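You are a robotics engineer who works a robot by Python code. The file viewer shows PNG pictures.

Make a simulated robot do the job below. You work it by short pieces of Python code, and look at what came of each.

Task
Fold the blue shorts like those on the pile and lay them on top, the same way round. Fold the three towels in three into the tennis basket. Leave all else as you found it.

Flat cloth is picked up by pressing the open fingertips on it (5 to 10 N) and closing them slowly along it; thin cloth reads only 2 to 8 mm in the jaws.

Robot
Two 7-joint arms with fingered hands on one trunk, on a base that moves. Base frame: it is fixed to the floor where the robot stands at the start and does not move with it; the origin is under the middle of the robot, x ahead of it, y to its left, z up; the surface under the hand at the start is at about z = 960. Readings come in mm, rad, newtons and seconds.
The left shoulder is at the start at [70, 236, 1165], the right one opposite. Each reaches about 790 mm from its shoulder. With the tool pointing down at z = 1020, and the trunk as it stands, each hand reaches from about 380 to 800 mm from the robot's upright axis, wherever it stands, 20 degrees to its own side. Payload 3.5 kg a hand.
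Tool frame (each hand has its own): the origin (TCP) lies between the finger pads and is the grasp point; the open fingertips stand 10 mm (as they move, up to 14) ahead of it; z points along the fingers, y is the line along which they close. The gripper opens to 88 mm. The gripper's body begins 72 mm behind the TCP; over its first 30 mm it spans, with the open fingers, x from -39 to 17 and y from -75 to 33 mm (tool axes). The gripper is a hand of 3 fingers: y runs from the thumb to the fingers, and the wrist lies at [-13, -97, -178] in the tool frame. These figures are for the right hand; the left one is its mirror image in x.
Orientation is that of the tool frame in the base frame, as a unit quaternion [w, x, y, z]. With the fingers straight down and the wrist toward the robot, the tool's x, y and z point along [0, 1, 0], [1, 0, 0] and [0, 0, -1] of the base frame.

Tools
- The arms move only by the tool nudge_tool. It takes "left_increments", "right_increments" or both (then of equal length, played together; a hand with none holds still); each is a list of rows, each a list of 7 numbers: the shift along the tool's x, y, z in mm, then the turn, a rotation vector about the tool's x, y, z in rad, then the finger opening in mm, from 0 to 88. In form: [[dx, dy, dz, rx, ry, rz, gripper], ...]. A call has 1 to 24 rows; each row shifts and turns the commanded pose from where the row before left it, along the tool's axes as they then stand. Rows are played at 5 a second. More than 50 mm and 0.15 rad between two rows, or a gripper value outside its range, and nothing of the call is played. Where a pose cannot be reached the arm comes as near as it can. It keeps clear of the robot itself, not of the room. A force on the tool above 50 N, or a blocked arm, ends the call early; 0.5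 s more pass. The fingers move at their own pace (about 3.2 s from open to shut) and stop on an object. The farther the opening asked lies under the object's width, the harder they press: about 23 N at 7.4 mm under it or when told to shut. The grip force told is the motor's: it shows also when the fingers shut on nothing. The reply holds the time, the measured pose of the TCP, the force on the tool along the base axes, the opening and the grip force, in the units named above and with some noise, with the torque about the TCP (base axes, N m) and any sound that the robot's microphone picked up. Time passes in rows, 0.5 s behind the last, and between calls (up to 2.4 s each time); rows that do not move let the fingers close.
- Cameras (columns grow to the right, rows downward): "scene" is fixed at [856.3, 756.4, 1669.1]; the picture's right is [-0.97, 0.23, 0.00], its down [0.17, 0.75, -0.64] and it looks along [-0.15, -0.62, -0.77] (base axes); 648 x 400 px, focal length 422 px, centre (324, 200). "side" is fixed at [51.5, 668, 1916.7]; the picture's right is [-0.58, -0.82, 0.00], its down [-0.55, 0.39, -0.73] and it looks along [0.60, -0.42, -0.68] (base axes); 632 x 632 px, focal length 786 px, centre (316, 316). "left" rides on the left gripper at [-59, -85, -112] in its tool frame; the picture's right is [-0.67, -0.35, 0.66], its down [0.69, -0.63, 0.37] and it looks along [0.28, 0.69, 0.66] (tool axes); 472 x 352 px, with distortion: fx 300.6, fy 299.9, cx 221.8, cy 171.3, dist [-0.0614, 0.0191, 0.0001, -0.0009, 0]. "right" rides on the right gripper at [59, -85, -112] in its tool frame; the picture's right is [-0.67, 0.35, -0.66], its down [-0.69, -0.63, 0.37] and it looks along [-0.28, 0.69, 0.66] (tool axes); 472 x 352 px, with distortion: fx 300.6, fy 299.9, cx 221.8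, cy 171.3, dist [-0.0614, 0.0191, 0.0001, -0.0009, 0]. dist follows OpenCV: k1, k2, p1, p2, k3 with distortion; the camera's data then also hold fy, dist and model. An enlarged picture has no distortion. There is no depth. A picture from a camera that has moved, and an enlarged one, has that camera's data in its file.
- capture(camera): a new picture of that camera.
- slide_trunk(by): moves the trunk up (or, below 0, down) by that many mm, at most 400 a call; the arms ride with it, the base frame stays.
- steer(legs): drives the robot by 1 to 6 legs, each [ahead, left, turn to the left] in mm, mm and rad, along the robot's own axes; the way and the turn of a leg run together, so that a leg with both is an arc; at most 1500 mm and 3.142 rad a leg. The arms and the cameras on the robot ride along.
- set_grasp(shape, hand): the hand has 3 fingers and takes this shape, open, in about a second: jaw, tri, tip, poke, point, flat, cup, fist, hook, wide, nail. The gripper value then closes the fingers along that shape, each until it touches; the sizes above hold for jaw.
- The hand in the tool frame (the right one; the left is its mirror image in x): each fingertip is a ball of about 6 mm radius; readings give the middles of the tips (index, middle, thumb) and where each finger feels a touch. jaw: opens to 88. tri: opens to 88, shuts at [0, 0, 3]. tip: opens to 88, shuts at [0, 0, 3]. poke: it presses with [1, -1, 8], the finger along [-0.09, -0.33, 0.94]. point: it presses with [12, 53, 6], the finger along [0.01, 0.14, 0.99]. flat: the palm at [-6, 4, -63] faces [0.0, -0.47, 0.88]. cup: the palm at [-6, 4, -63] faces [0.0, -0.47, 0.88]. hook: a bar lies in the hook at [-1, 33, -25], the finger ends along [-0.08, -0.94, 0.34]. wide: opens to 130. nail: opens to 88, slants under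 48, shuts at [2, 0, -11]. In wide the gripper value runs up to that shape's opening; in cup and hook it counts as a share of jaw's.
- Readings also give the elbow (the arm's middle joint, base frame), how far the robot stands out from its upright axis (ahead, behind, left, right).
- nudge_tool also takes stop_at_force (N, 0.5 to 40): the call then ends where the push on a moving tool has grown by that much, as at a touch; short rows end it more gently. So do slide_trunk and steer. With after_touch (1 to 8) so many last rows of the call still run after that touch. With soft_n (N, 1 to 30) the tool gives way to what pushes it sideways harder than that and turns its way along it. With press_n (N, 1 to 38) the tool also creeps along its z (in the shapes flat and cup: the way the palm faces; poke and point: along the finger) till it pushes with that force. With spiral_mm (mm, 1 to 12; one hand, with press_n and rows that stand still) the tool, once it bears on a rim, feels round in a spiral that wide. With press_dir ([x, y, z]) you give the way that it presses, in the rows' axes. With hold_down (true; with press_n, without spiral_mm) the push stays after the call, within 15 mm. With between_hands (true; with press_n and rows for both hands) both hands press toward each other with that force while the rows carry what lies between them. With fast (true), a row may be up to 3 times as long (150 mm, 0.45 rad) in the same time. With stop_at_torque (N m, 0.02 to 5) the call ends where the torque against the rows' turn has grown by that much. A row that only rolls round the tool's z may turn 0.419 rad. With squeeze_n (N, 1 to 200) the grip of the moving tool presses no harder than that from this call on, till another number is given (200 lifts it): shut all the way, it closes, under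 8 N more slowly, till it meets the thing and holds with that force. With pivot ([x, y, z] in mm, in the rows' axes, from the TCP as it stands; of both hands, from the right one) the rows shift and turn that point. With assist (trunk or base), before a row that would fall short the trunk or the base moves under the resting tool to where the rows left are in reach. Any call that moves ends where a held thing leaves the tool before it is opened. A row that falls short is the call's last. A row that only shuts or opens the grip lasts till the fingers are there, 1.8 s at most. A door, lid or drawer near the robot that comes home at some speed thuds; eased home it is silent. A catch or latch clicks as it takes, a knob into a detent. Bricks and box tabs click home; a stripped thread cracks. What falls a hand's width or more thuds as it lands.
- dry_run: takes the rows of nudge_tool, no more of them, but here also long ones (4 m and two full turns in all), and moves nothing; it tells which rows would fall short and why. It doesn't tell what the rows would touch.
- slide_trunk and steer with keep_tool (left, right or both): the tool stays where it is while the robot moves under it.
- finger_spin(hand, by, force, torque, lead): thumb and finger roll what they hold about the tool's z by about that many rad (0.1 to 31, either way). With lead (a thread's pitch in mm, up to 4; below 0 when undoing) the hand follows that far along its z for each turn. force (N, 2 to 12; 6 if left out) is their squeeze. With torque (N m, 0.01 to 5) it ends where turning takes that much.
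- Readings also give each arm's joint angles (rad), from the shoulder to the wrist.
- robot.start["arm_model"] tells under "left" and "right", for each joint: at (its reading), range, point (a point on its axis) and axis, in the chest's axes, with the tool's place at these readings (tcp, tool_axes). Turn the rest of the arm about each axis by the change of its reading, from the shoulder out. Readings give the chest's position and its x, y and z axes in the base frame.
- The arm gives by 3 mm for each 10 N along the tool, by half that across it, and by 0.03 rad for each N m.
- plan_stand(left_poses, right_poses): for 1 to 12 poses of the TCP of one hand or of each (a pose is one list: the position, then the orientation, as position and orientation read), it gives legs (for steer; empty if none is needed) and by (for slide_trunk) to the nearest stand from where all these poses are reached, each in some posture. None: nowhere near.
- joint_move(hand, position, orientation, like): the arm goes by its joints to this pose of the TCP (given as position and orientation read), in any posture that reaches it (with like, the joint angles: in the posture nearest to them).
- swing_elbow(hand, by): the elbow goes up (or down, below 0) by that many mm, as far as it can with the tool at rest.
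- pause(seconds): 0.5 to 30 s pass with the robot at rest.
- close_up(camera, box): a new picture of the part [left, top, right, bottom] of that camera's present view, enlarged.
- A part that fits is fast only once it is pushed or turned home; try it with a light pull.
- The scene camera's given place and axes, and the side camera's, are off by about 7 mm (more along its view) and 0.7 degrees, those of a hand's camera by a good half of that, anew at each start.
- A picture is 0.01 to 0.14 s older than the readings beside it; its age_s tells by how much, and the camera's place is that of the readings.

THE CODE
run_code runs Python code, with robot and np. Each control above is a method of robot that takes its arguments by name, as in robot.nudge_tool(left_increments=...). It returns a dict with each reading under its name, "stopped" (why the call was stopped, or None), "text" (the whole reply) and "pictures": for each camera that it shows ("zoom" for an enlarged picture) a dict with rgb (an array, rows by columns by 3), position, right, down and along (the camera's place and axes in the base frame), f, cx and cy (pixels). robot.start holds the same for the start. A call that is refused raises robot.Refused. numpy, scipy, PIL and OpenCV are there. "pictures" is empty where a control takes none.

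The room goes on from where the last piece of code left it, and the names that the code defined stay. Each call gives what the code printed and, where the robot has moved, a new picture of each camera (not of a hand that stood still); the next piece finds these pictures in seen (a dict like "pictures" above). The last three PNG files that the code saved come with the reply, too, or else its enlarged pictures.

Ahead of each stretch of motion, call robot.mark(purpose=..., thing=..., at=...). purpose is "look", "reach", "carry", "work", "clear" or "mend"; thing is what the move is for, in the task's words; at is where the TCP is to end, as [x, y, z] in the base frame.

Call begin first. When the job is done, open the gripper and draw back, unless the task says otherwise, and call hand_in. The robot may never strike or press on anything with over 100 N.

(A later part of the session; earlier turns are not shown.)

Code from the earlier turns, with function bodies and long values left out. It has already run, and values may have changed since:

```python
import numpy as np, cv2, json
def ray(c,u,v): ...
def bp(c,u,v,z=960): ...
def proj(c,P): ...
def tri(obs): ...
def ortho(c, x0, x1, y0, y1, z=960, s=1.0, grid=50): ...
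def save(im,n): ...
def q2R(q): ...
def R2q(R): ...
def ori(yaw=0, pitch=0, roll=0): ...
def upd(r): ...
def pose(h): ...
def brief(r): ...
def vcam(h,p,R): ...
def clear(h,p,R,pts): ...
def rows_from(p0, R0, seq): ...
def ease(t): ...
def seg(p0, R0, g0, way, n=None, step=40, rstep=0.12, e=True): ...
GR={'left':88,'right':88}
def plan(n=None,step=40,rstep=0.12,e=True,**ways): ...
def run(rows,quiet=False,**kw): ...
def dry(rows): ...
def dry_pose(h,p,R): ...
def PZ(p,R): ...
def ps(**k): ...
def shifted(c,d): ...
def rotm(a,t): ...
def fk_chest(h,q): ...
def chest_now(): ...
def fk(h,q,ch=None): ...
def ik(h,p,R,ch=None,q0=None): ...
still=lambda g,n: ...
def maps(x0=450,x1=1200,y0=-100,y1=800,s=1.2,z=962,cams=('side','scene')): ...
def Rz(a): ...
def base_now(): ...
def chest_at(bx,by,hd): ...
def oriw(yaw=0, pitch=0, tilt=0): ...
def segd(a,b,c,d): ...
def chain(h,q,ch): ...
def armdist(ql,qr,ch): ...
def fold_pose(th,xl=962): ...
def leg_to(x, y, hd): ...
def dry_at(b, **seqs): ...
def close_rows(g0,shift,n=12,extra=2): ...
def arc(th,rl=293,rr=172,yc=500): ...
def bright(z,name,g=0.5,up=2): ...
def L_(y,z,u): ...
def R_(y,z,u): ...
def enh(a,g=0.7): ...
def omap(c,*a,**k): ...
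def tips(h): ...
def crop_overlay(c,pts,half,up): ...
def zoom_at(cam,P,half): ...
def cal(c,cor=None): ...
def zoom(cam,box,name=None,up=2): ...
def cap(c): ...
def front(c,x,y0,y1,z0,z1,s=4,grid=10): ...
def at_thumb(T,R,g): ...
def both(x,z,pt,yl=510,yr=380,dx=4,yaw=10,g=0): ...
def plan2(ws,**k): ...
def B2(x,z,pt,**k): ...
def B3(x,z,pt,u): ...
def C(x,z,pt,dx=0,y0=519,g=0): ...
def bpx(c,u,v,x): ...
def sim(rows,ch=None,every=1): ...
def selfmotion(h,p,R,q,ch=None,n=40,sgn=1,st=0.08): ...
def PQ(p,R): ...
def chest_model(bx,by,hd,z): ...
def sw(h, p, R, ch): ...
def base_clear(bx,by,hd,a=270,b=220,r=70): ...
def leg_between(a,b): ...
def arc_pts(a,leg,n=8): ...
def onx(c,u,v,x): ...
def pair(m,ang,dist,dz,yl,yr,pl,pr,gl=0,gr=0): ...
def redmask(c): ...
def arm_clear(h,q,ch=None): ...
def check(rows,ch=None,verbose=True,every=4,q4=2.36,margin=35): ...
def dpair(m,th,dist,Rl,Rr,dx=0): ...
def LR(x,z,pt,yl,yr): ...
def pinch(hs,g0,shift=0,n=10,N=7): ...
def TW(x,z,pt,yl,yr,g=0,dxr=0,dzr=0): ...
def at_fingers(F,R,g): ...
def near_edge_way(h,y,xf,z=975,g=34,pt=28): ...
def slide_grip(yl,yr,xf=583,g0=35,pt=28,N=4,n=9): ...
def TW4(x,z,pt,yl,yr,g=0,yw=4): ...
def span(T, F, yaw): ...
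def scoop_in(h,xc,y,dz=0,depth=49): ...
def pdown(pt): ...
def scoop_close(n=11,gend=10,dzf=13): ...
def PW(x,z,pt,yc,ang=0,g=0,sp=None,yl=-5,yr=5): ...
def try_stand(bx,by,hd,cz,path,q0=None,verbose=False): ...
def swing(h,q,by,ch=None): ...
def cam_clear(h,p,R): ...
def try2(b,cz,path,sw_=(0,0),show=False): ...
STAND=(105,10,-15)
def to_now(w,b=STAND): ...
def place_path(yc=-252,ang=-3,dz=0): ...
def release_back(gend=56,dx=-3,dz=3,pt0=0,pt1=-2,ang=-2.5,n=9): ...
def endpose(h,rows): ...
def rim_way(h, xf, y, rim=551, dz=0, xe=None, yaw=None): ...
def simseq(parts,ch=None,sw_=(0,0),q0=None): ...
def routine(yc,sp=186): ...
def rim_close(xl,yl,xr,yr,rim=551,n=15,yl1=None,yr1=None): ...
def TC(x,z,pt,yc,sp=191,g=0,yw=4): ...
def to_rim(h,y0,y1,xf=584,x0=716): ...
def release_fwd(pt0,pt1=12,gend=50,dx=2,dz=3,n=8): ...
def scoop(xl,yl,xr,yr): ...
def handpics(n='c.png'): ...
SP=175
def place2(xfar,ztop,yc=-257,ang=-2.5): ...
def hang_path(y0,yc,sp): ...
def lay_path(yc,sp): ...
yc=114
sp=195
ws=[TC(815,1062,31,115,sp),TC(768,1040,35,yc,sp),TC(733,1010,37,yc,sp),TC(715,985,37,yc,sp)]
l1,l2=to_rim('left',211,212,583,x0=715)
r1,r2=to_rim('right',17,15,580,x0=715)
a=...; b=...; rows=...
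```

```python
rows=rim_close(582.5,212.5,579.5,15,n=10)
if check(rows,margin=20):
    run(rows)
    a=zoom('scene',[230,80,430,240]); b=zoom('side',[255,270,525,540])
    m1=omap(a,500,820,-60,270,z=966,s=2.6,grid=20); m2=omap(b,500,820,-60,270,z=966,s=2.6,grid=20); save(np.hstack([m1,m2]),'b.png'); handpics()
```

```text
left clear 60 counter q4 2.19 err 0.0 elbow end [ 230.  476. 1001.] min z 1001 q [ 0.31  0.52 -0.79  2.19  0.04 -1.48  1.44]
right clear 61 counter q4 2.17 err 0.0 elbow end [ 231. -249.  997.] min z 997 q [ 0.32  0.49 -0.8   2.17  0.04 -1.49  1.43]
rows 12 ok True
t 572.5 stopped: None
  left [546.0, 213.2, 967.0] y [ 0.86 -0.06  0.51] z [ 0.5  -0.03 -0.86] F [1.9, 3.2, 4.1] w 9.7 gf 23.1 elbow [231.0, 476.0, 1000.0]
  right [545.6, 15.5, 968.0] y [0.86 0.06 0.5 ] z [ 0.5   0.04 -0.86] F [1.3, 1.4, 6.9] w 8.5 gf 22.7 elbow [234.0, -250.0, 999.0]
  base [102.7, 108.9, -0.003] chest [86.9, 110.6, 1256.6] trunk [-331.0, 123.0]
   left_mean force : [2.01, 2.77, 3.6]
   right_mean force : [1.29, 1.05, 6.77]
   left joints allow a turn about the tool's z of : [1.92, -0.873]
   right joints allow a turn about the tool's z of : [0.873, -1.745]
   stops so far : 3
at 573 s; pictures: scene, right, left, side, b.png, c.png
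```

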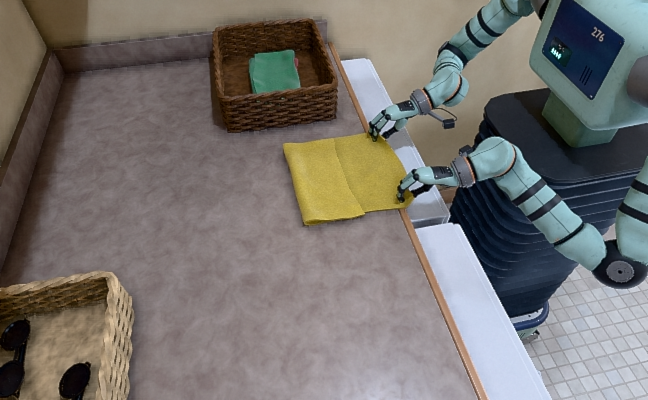

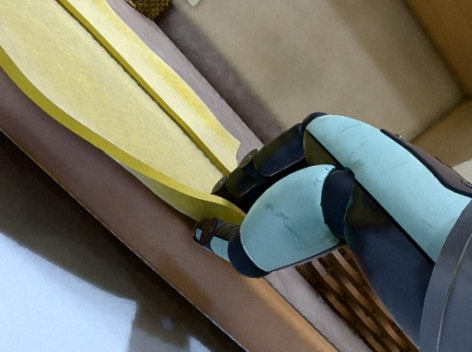

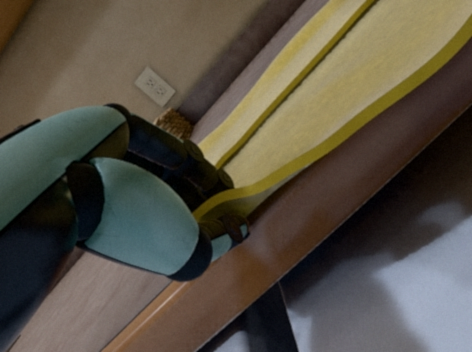

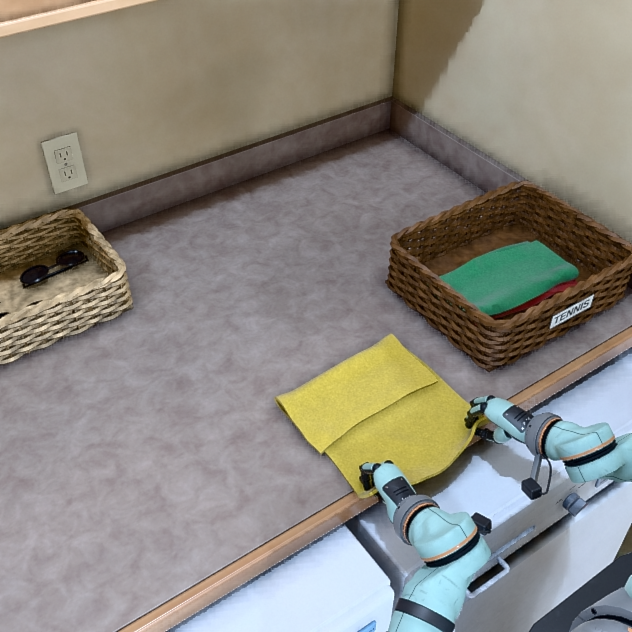

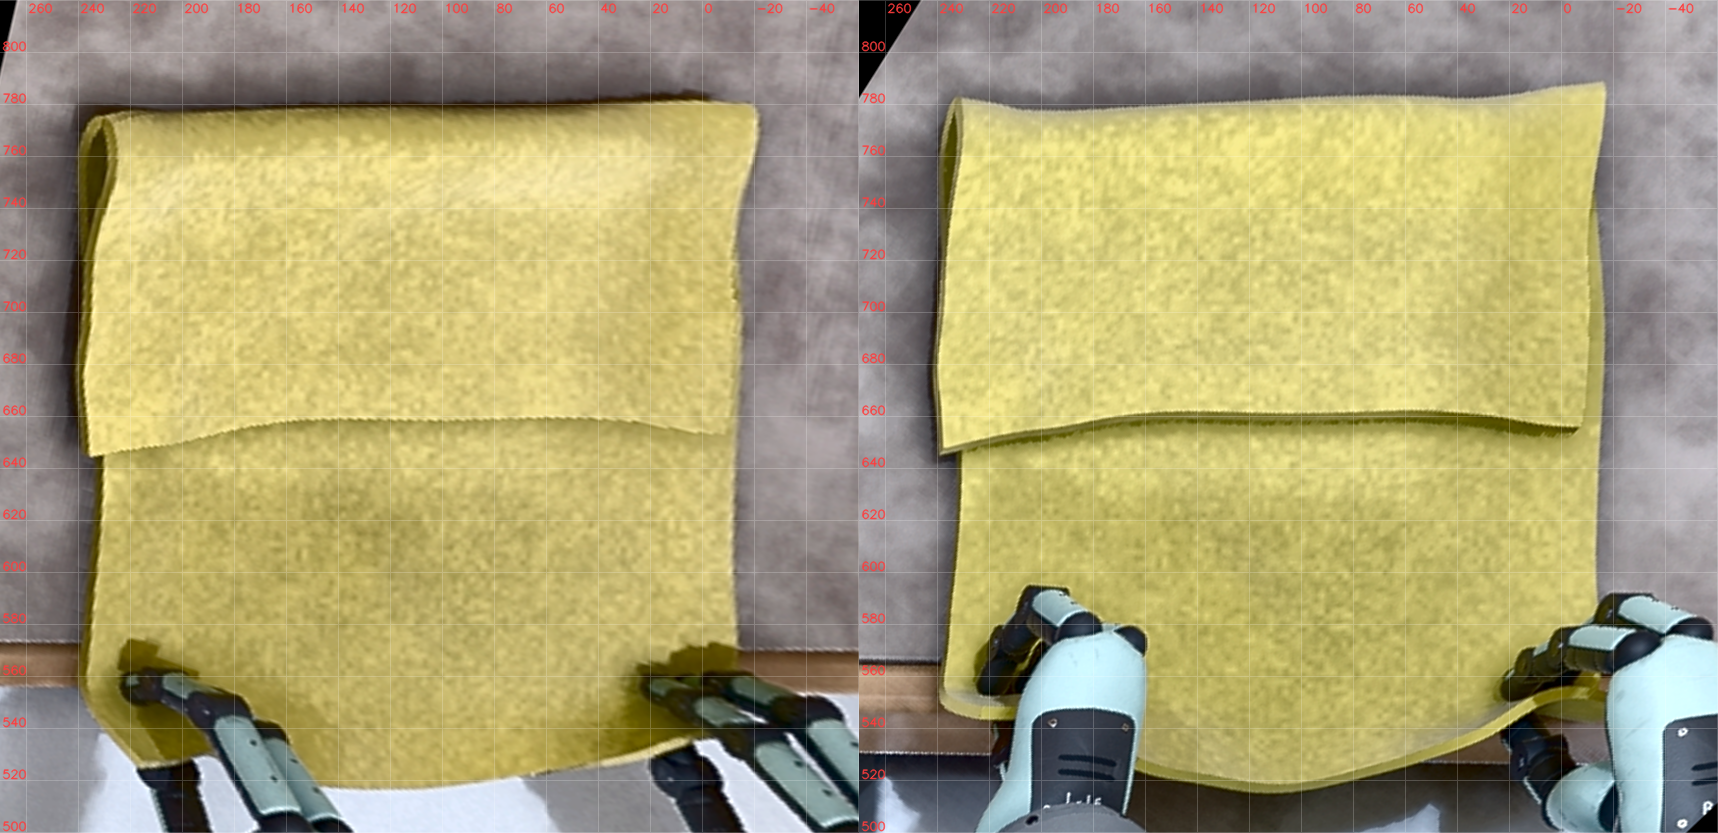

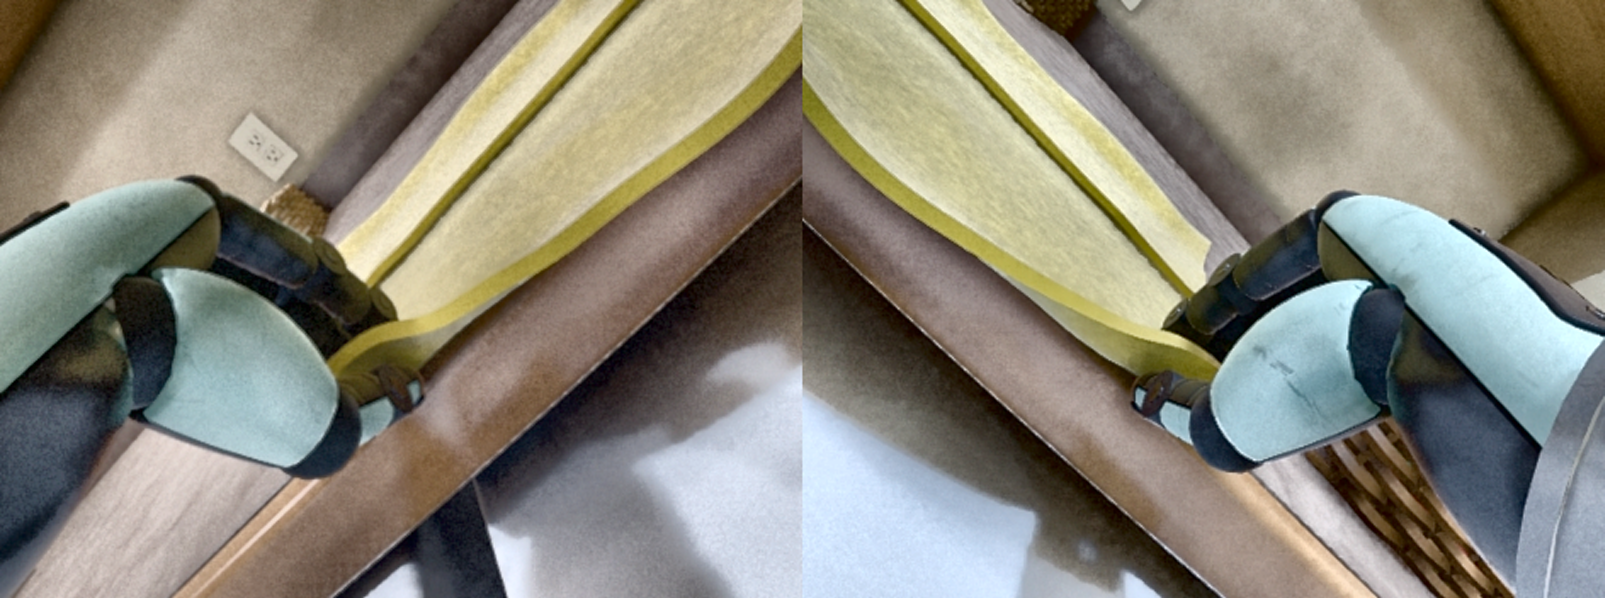

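```python
yc=114.3; sp=198
ws=[TC(548,981,28,yc,sp),TC(565,1013,23,yc,sp),TC(603,1042,16,yc,sp),TC(650,1052,8,yc,sp),TC(698,1037,1,yc,sp),TC(729,1009,-4,yc,sp),TC(741,992,-5,yc,sp)]
rows=plan2(ws,step=22)
if check(rows,margin=20):
    robot.mark(purpose='work',thing='yellow towel',at=[741,114,992])
    run(rows)
    a=zoom('scene',[230,80,430,240],'a.png'); b=zoom('side',[255,270,525,540])
    m1=omap(a,560,820,-60,270,z=972,s=2.6,grid=20); m2=omap(b,560,820,-60,270,z=972,s=2.6,grid=20); save(np.hstack([m1,m2]),'b.png')
```

```text
left clear 79 counter q4 2.22 err 0.0 elbow end [ 408.  360. 1122.] min z 1000 q [ 1.04  0.25 -0.42  1.06  0.87 -1.62  0.94]
right clear 47 b_near q4 2.20 err 0.0 elbow end [ 408. -133. 1125.] min z 999 q [ 1.05  0.23 -0.42  1.03  0.86 -1.61  0.94]
rows 15 ok True
t 576.2 stopped: None
  left [741.6, 212.8, 989.9] y [ 0.99 -0.07 -0.09] z [-0.09  0.01 -1.  ] F [0.0, 1.1, 0.6] w 3.9 gf 23.1 elbow [409.0, 362.0, 1119.0]
  right [741.6, 14.0, 992.0] y [ 0.99  0.07 -0.09] z [-0.08 -0.01 -1.  ] F [-0.1, -1.0, 0.9] w 5.3 gf 23.3 elbow [408.0, -133.0, 1120.0]
  base [102.7, 108.9, -0.003] chest [90.2, 109.9, 1256.6] trunk [-331.0, 123.0]
   left joints allow a turn about the tool's z of : [1.047, -1.047]
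   right joints allow a turn about the tool's z of : [0.873, -1.047]
   stops so far : 3
at 576 s; pictures: scene, right, left, side, a.png, b.png
```

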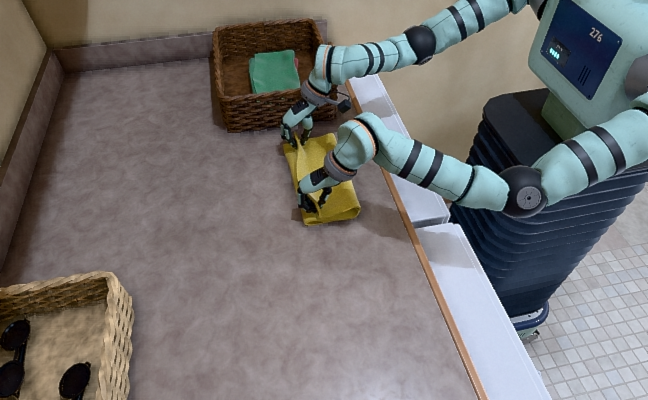

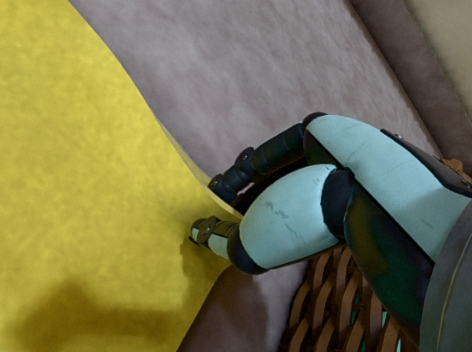

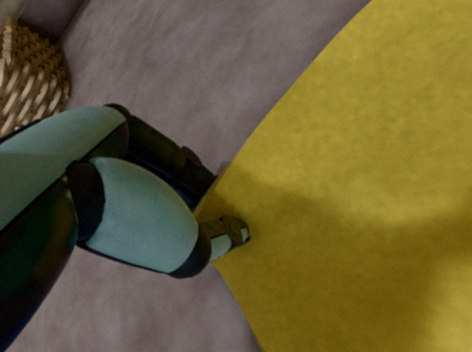

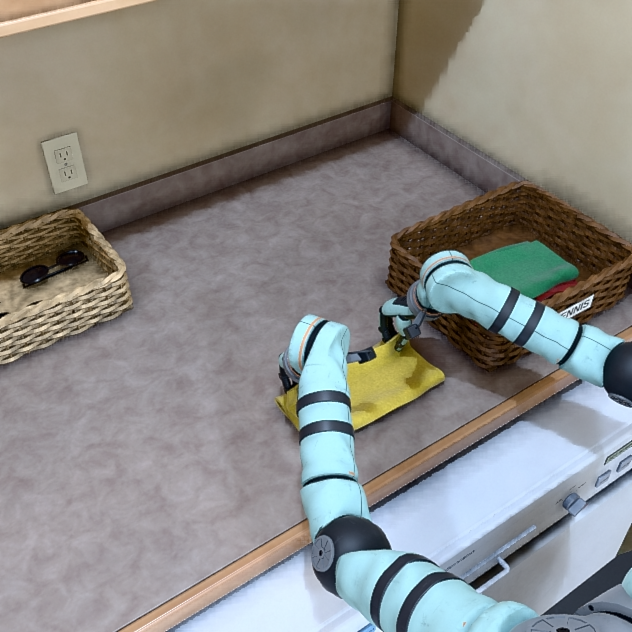

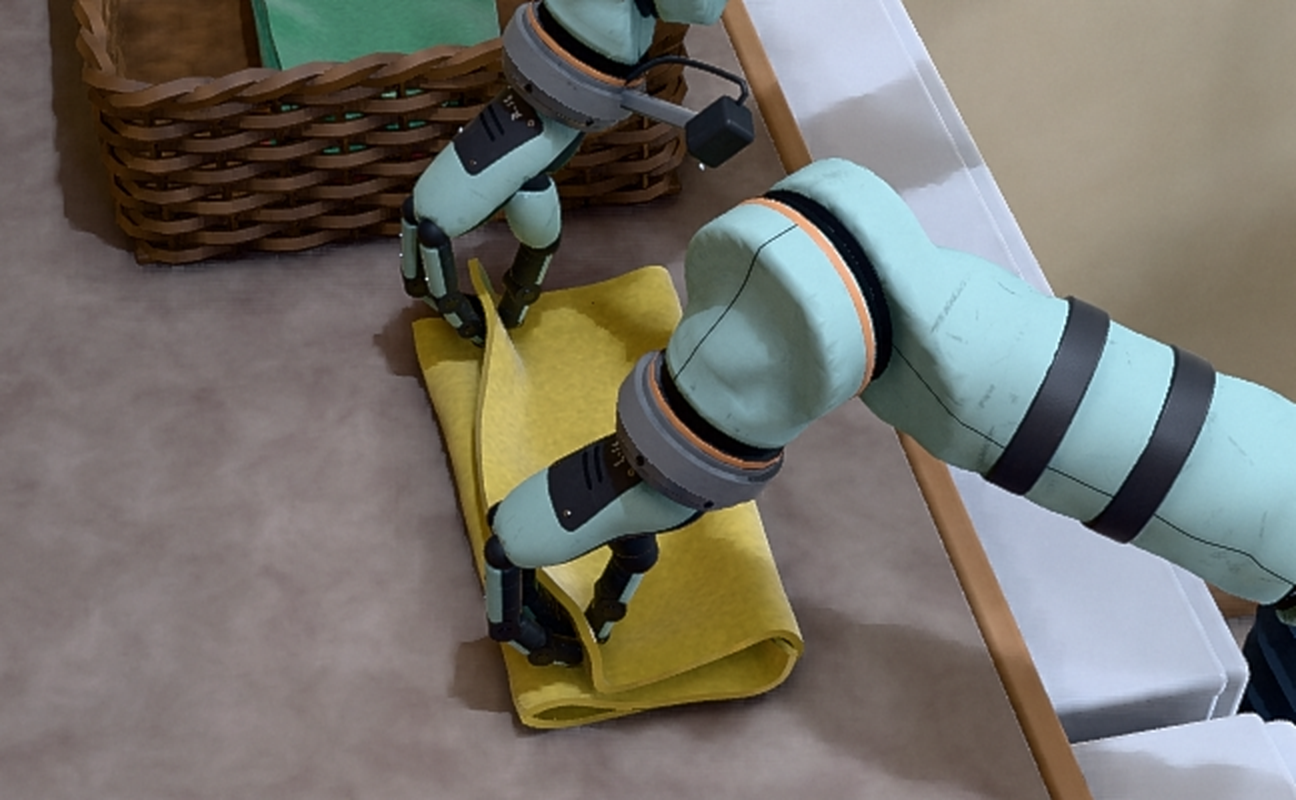

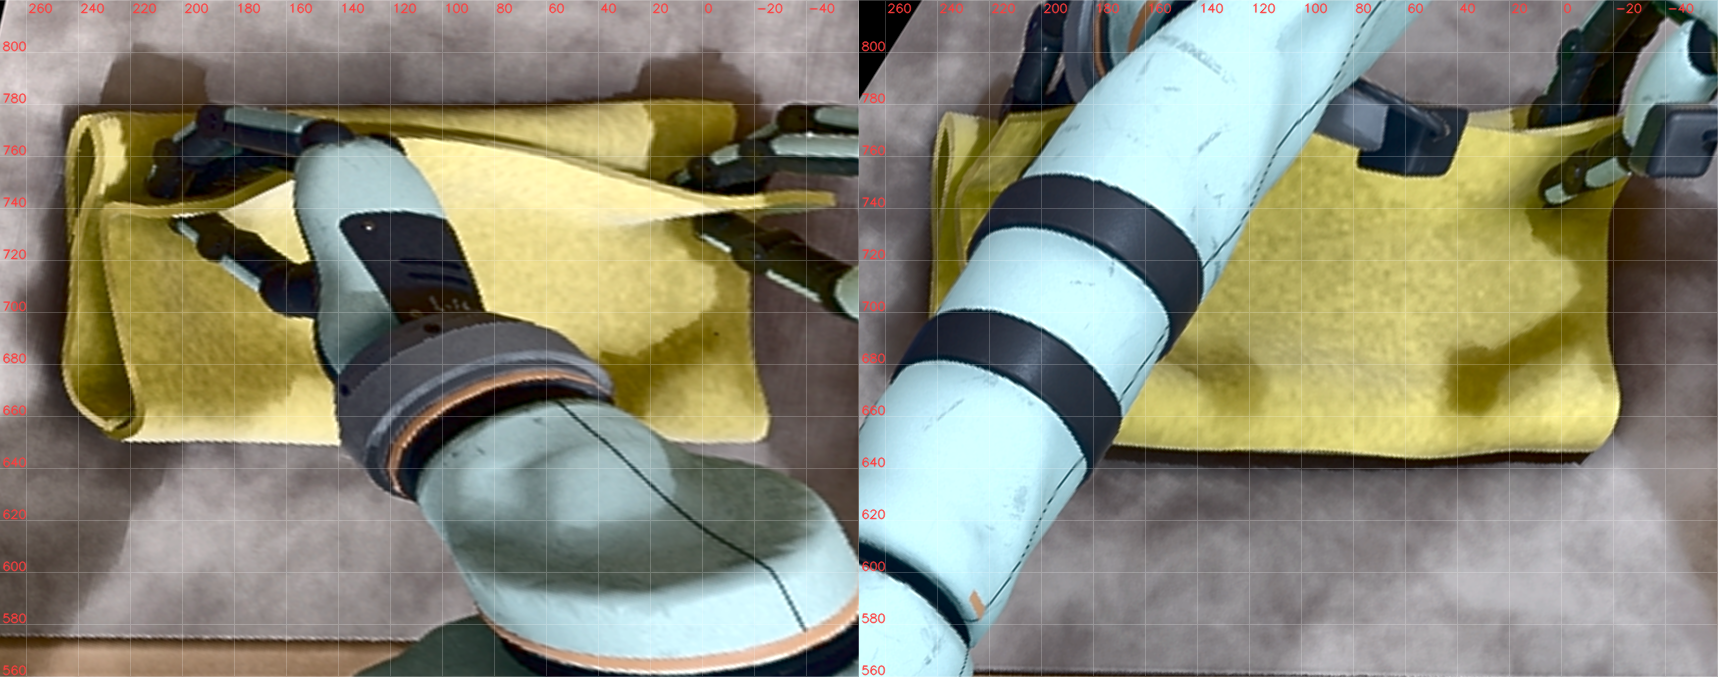

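```python
rows=release_fwd(-5,14,52,4,3)
if check(rows,margin=20):
    robot.mark(purpose='clear',thing='yellow towel',at=[769,114,1000])
    run(rows,quiet=True)
    a=zoom('scene',[230,80,430,240],'a.png'); b=zoom('side',[255,270,525,540])
    m1=omap(a,560,820,-60,270,z=972,s=2.6,grid=20); m2=omap(b,560,820,-60,270,z=972,s=2.6,grid=20); save(np.hstack([m1,m2]),'b.png')
```

```text
left clear 86 counter q4 1.28 err 0.0 elbow end [ 393.  385. 1095.] min z 1090 q [ 0.92  0.31 -0.5   1.24  0.58 -1.3   0.98]
right clear 33 b_near q4 1.26 err 0.0 elbow end [ 392. -158. 1095.] min z 1089 q [ 0.93  0.28 -0.49  1.22  0.56 -1.3   0.97]
rows 8 ok True
at 578 s; pictures: scene, right, left, side, a.png, b.png
```

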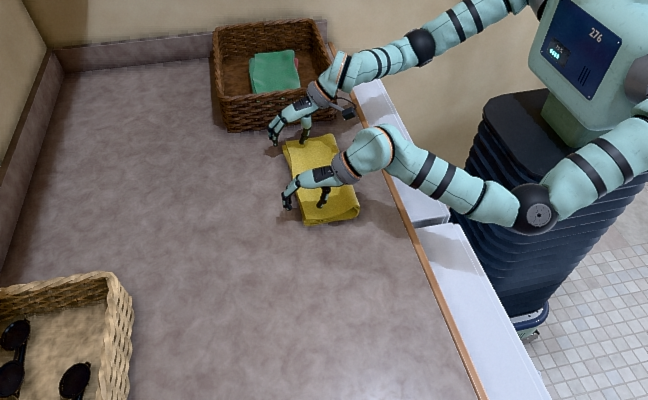

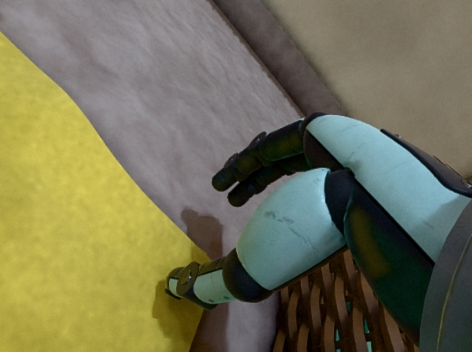

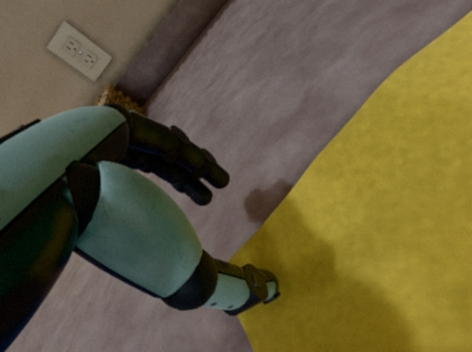

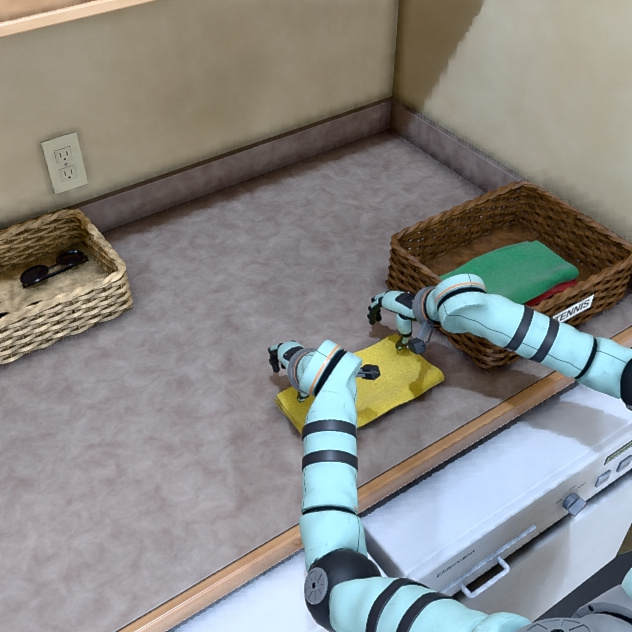

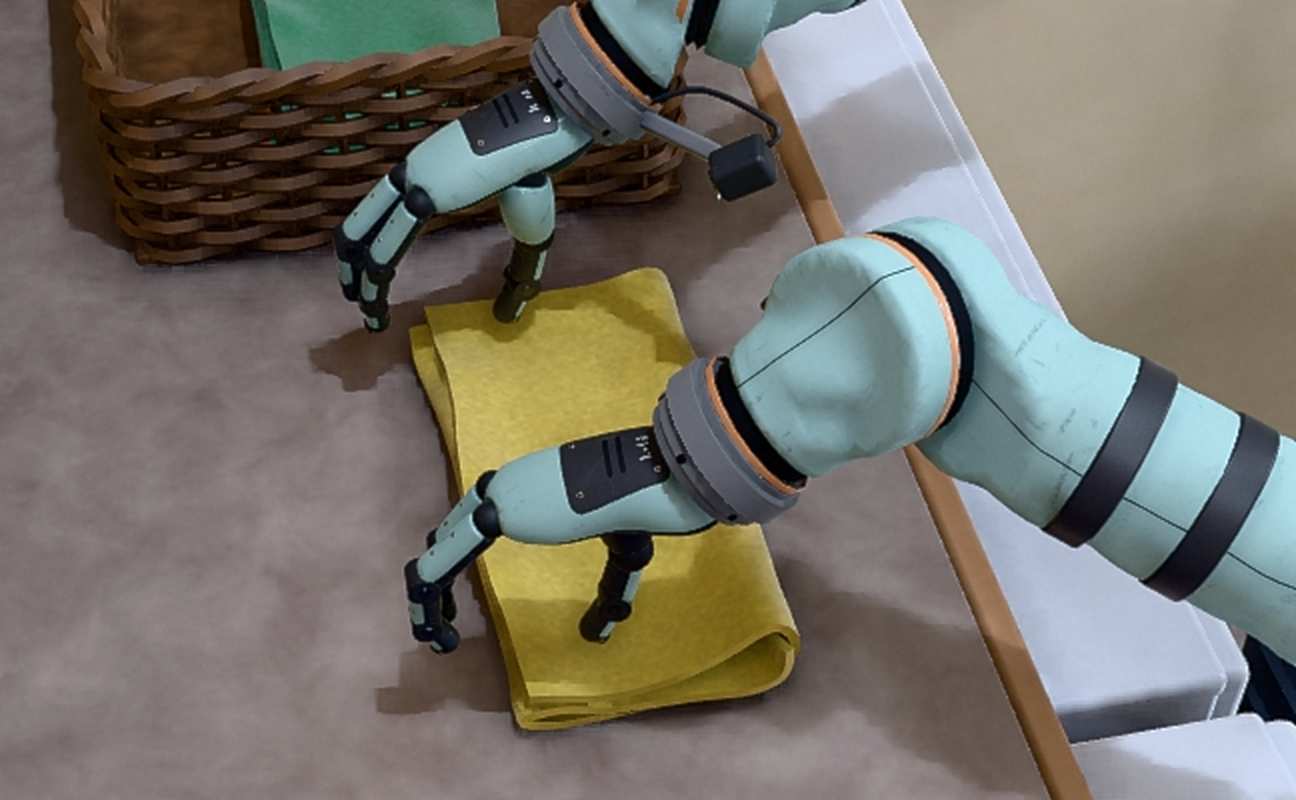

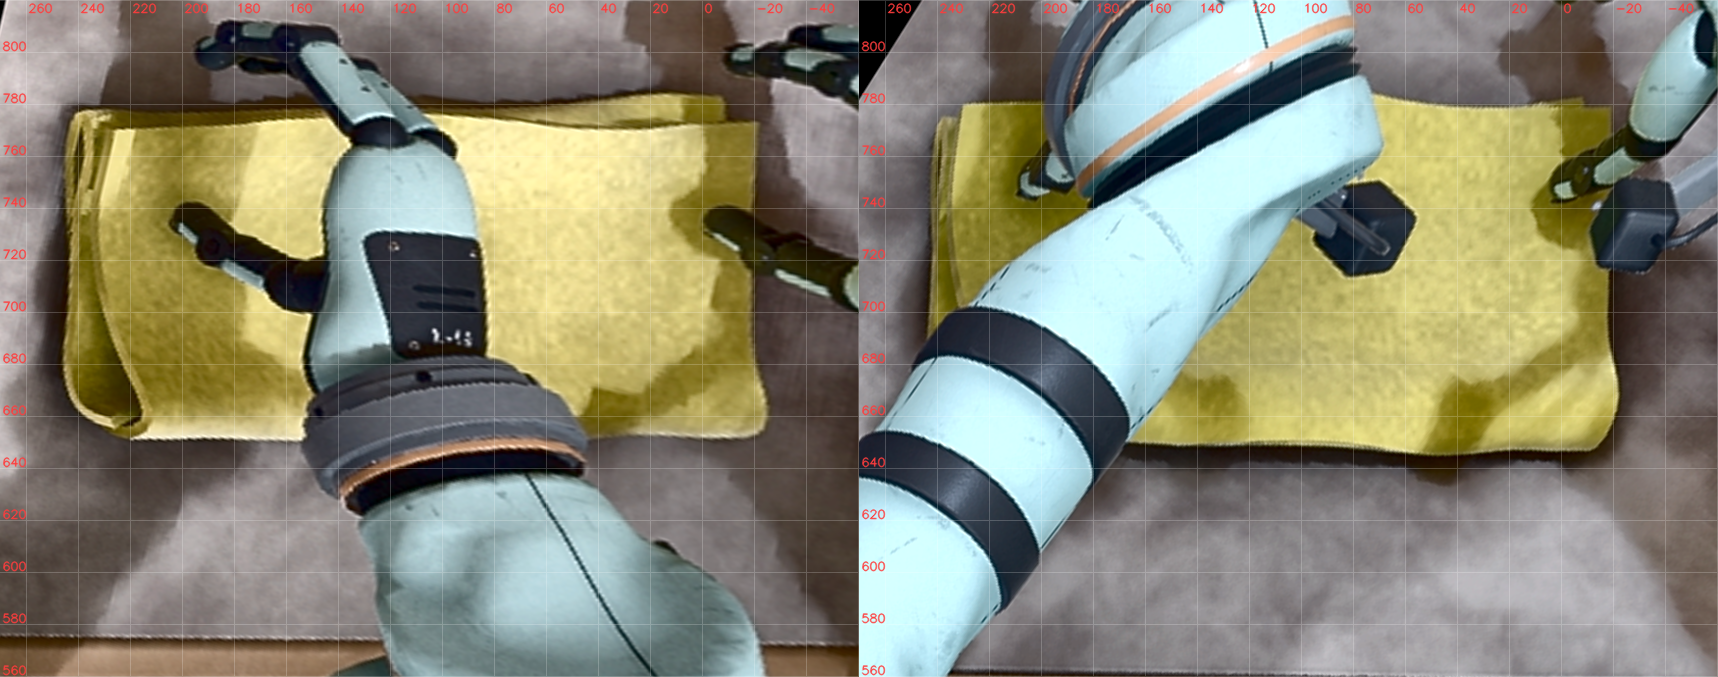

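```python
robot.mark(purpose='reach',thing='yellow towel',at=[681,115,975])
scoop(650,201,650,29)
if tips('left')[2,2]<970 and tips('right')[2,2]<970.5:
    rows=scoop_close(n=11,gend=11,dzf=11.5)
    if check(rows,margin=20): run(rows)
a=zoom('scene',[250,100,410,240],'a.png'); handpics()
```

```text
left clear 68 counter q4 1.75 err 0.0 elbow end [ 336.  408. 1036.] min z 1036 q [ 0.66  0.33 -0.51  1.7   0.59 -1.6   1.13]
right clear 41 b_near q4 1.73 err 0.0 elbow end [ 338. -182. 1037.] min z 1037 q [ 0.68  0.3  -0.52  1.68  0.58 -1.6   1.14]
rows 10 ok True
[[699.2, 196.2, 979.1], [700.0, 211.1, 980.4], [634.8, 206.7, 967.5]] [[699.5, 34.5, 979.7], [700.4, 20.3, 980.1], [634.2, 23.1, 967.8]] [0.7, 3.0, 3.7] [-2.0, -0.1, 5.2] [None, None, [-3.1, -35.9, 8.4]] [None, None, [2.4, -38.0, 8.9]]
left clear 40 counter q4 1.72 err 0.0 elbow end [ 306.  428. 1021.] min z 1021 q [ 0.56  0.38 -0.63  1.72  0.09 -1.16  1.22]
right clear 40 counter q4 1.69 err 0.0 elbow end [ 309. -201. 1021.] min z 1021 q [ 0.58  0.36 -0.65  1.69  0.07 -1.17  1.24]
rows 13 ok True
t 585.7 stopped: None
  left [681.8, 202.2, 973.9] y [ 0.85 -0.08  0.52] z [ 0.52 -0.05 -0.85] F [0.4, 0.4, 1.3] w 11.3 gf 22.8 elbow [304.0, 427.0, 1018.0]
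  right [681.6, 27.1, 975.3] y [0.85 0.08 0.52] z [ 0.52  0.05 -0.85] F [0.8, -0.5, 7.6] w 11.3 gf 23.0 elbow [308.0, -202.0, 1020.0]
  base [102.7, 108.9, -0.003] chest [88.2, 109.7, 1256.3] trunk [-331.0, 123.0]
   left_mean force : [0.53, 0.66, 1.28]
   right_mean force : [0.16, -0.77, 7.23]
   left joints allow a turn about the tool's z of : [1.222, -0.873]
   right joints allow a turn about the tool's z of : [0.873, -1.222]
   stops so far : 3
at 586 s; pictures: scene, right, left, side, a.png, c.png
```

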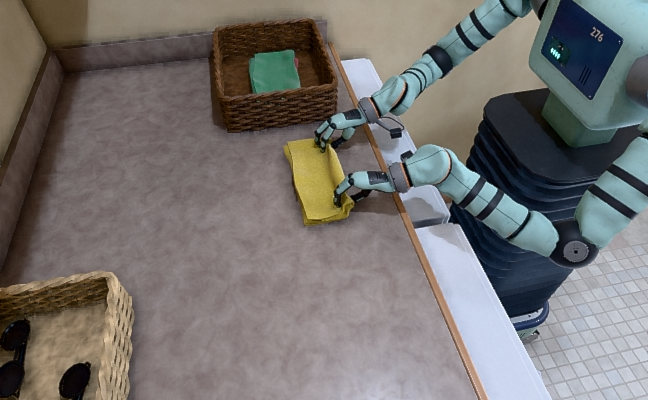

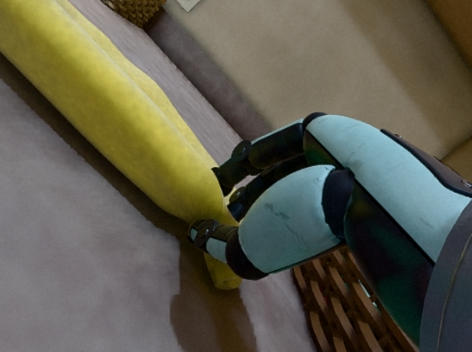

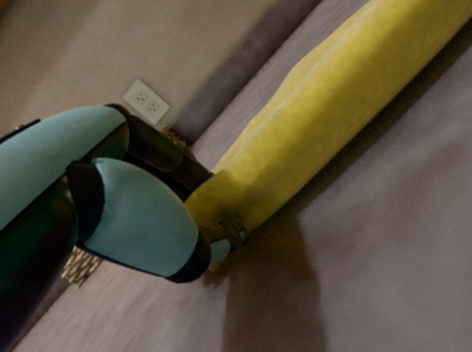

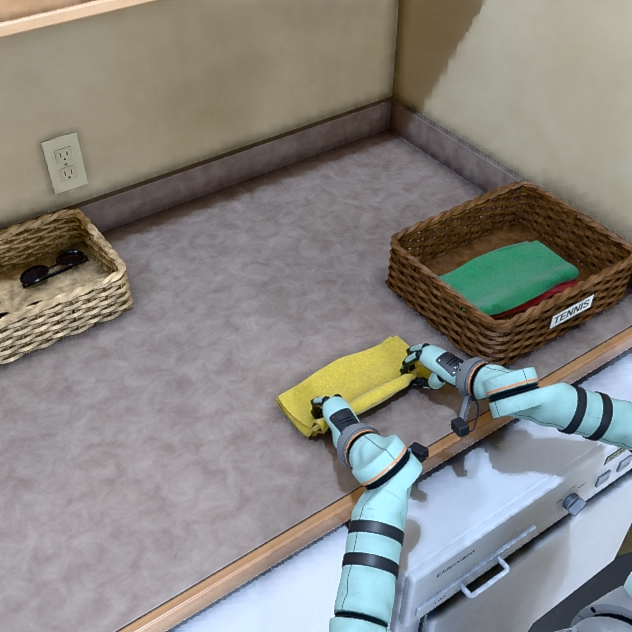

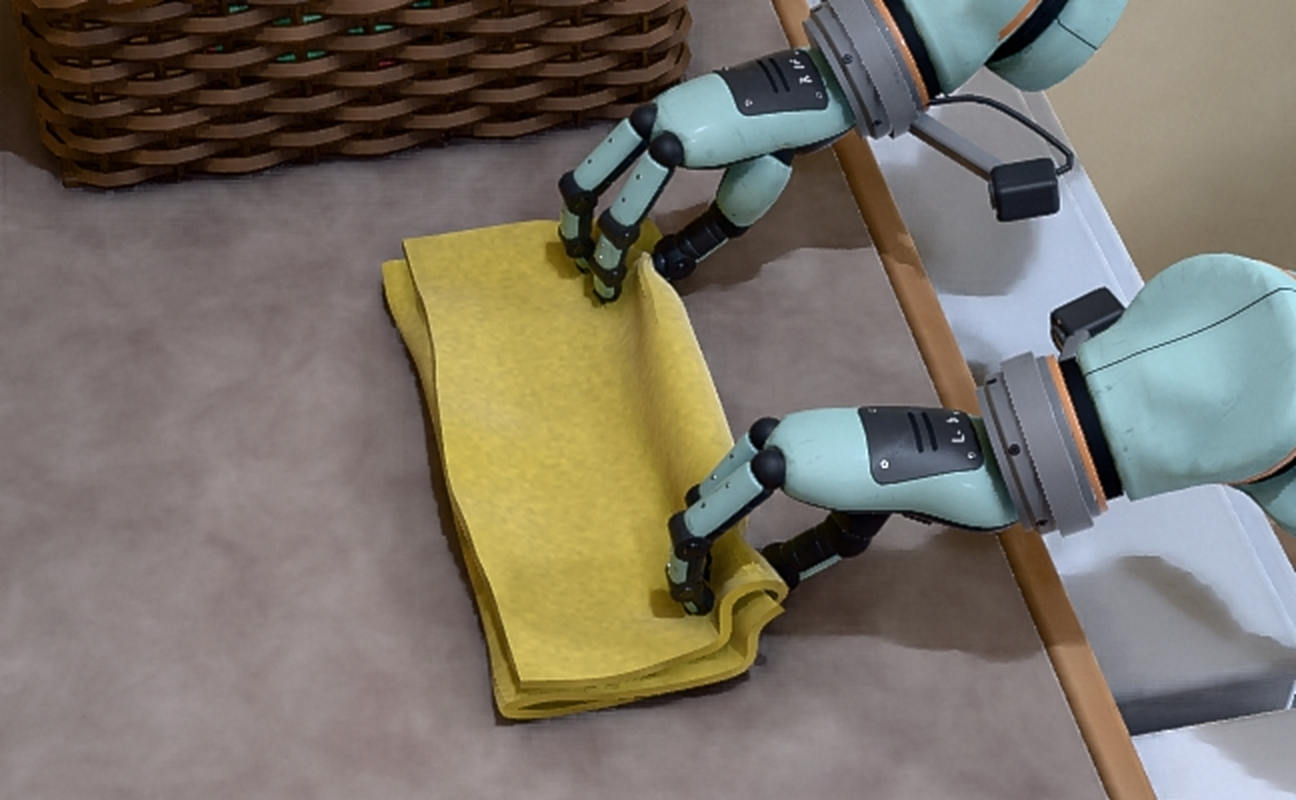

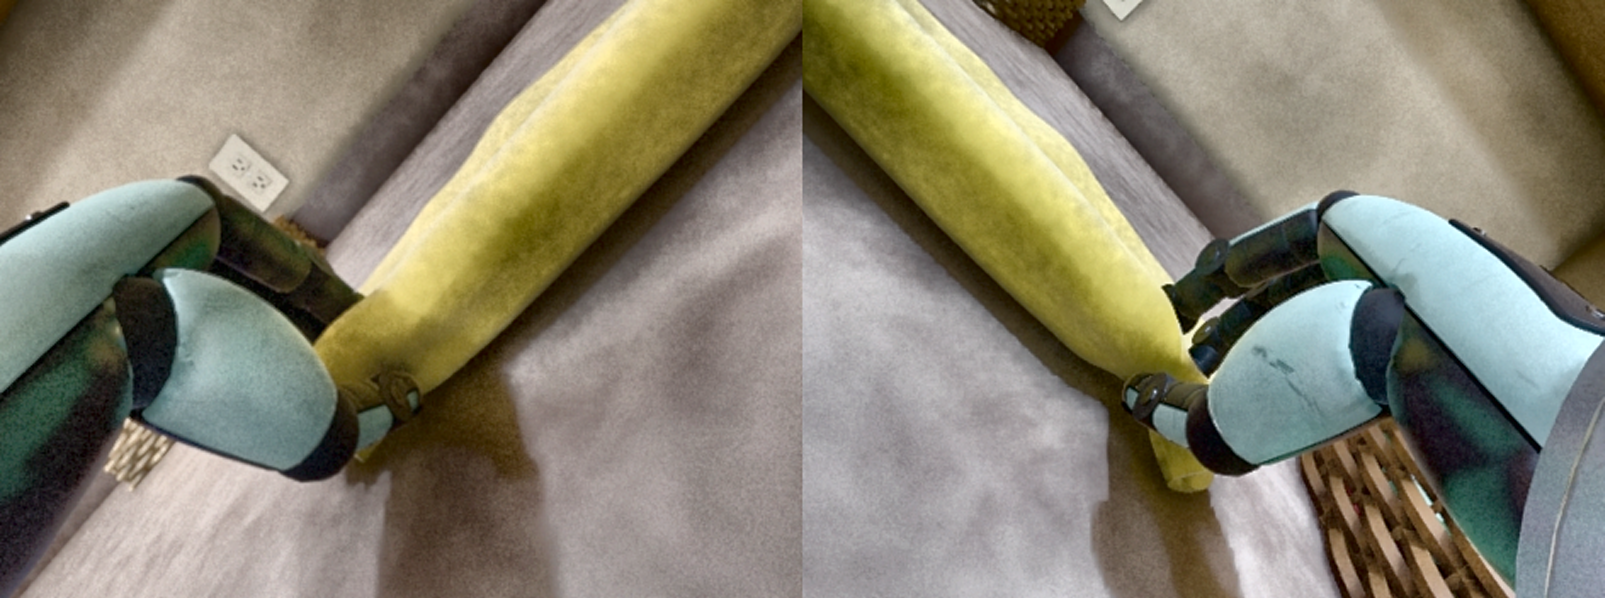

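```python
print(tips('left').round(1).tolist(),tips('right').round(1).tolist())
z=zoom('right',[140,140,300,310]); bright(z,'c.png',g=0.7)
a=zoom('scene',[305,125,355,165],'a.png'); b=zoom('side',[385,335,455,405],'b.png')
```

```text
[[692.6, 199.2, 978.0], [692.9, 210.2, 977.3], [678.4, 202.4, 971.2]] [[690.5, 38.1, 978.1], [693.8, 18.9, 979.3], [676.4, 29.9, 971.8]]
at 586 s; pictures: c.png, a.png, b.png
```

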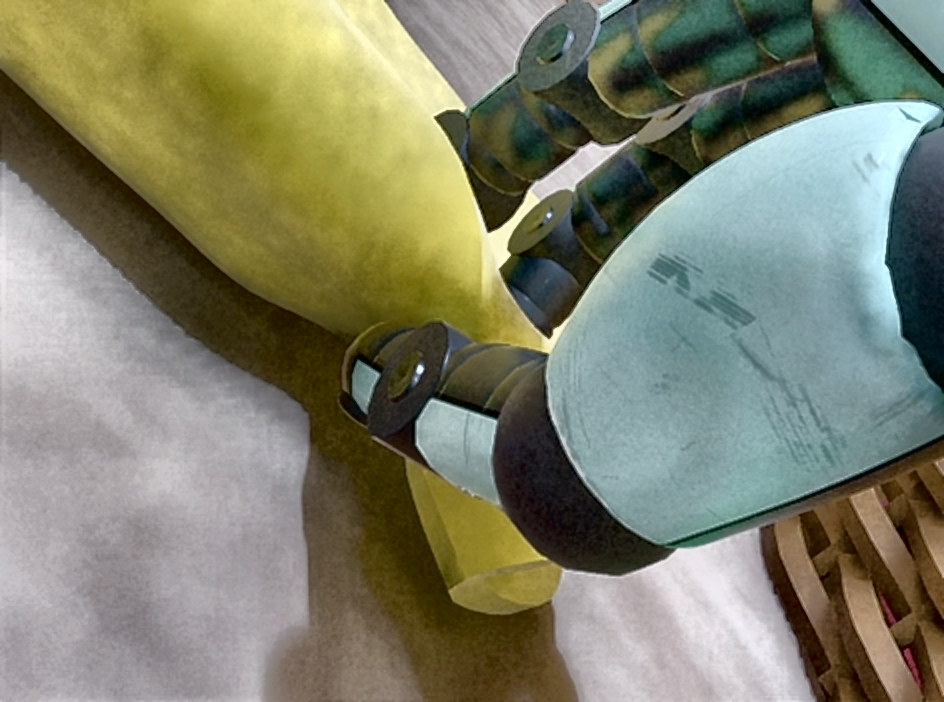

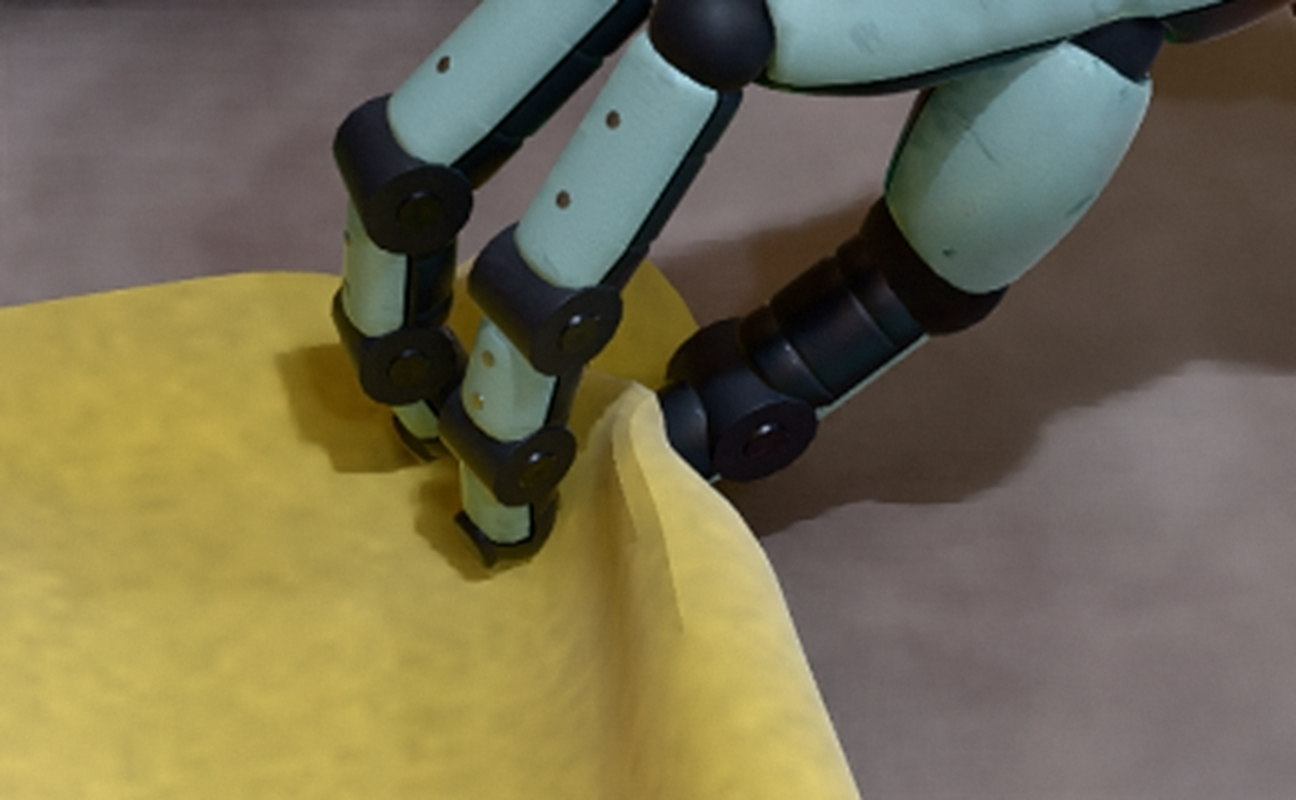

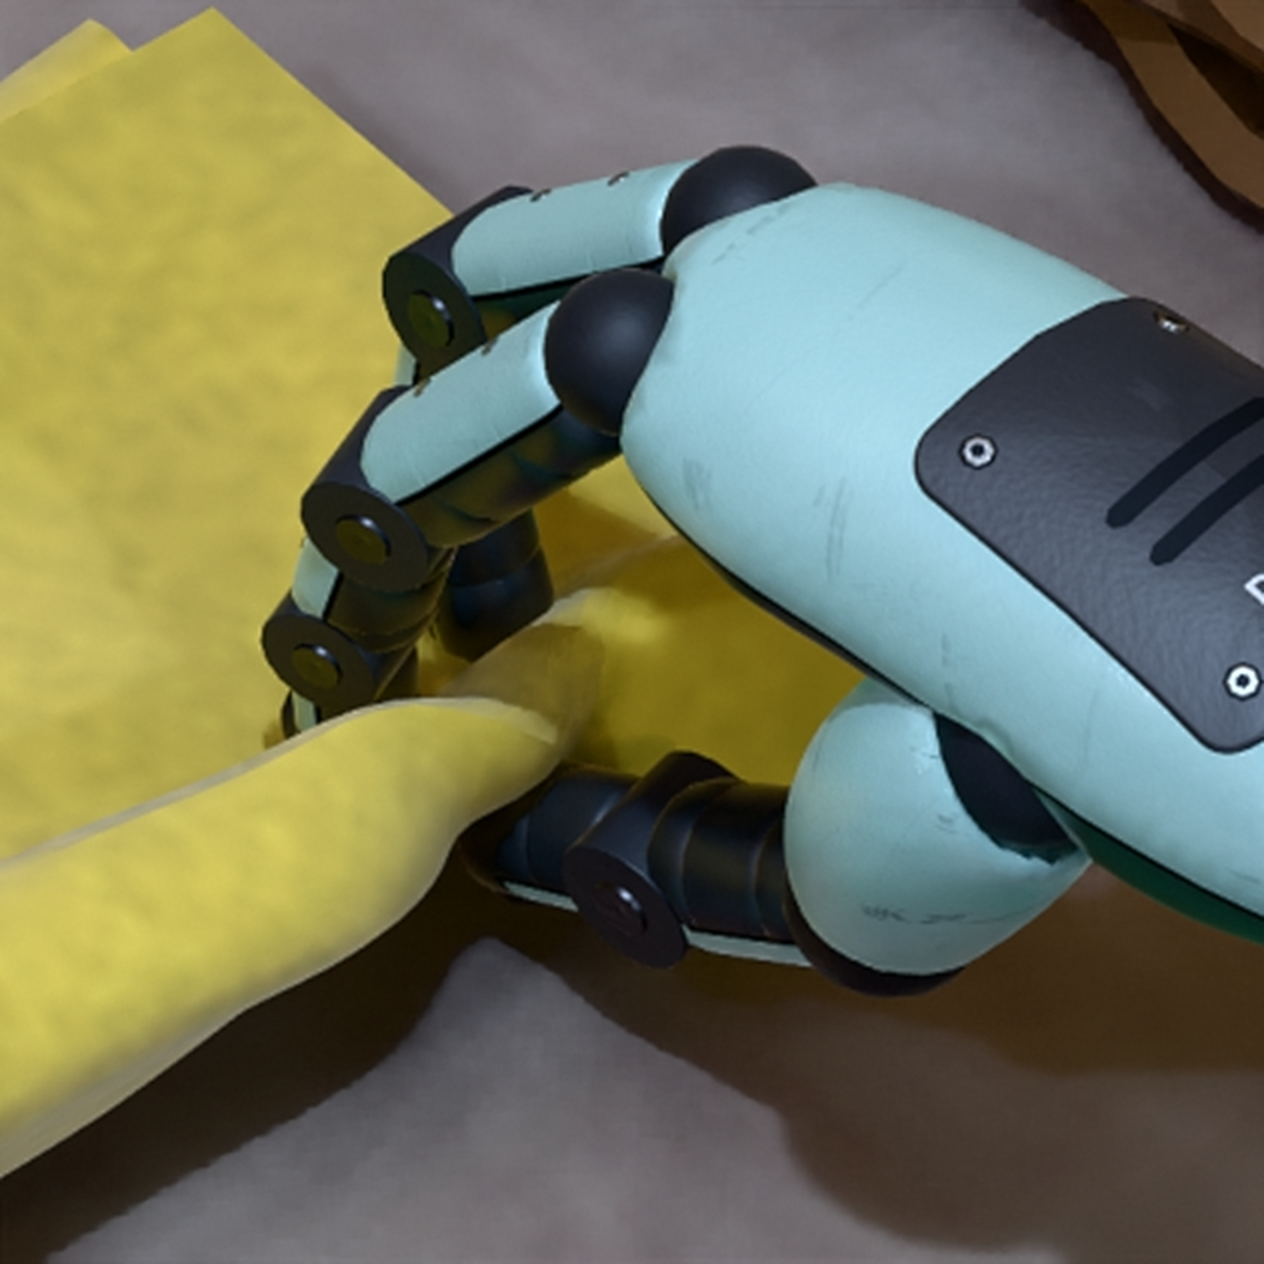

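```python
print(SP,STAND,GR)
print(pose('left'),pose('right'))
```

```text
175 (105, 10, -15) {'left': 0.0, 'right': 0.0}
(array([681.8, 202.2, 973.9]), array([[ 0.09453487,  0.8482293 ,  0.52112398],
       [ 0.99551635, -0.0822396 , -0.04673162],
       [ 0.0032179 ,  0.52320521, -0.85220065]])) (array([681.6,  27.1, 975.3]), array([[-9.56647324e-02,  8.47526519e-01,  5.22060397e-01],
       [ 9.95413294e-01,  8.10324790e-02,  5.08538315e-02],
       [ 7.96122603e-04,  5.24530778e-01, -8.51391114e-01]]))
at 586 s; pictures: none, as the robot has not moved
```

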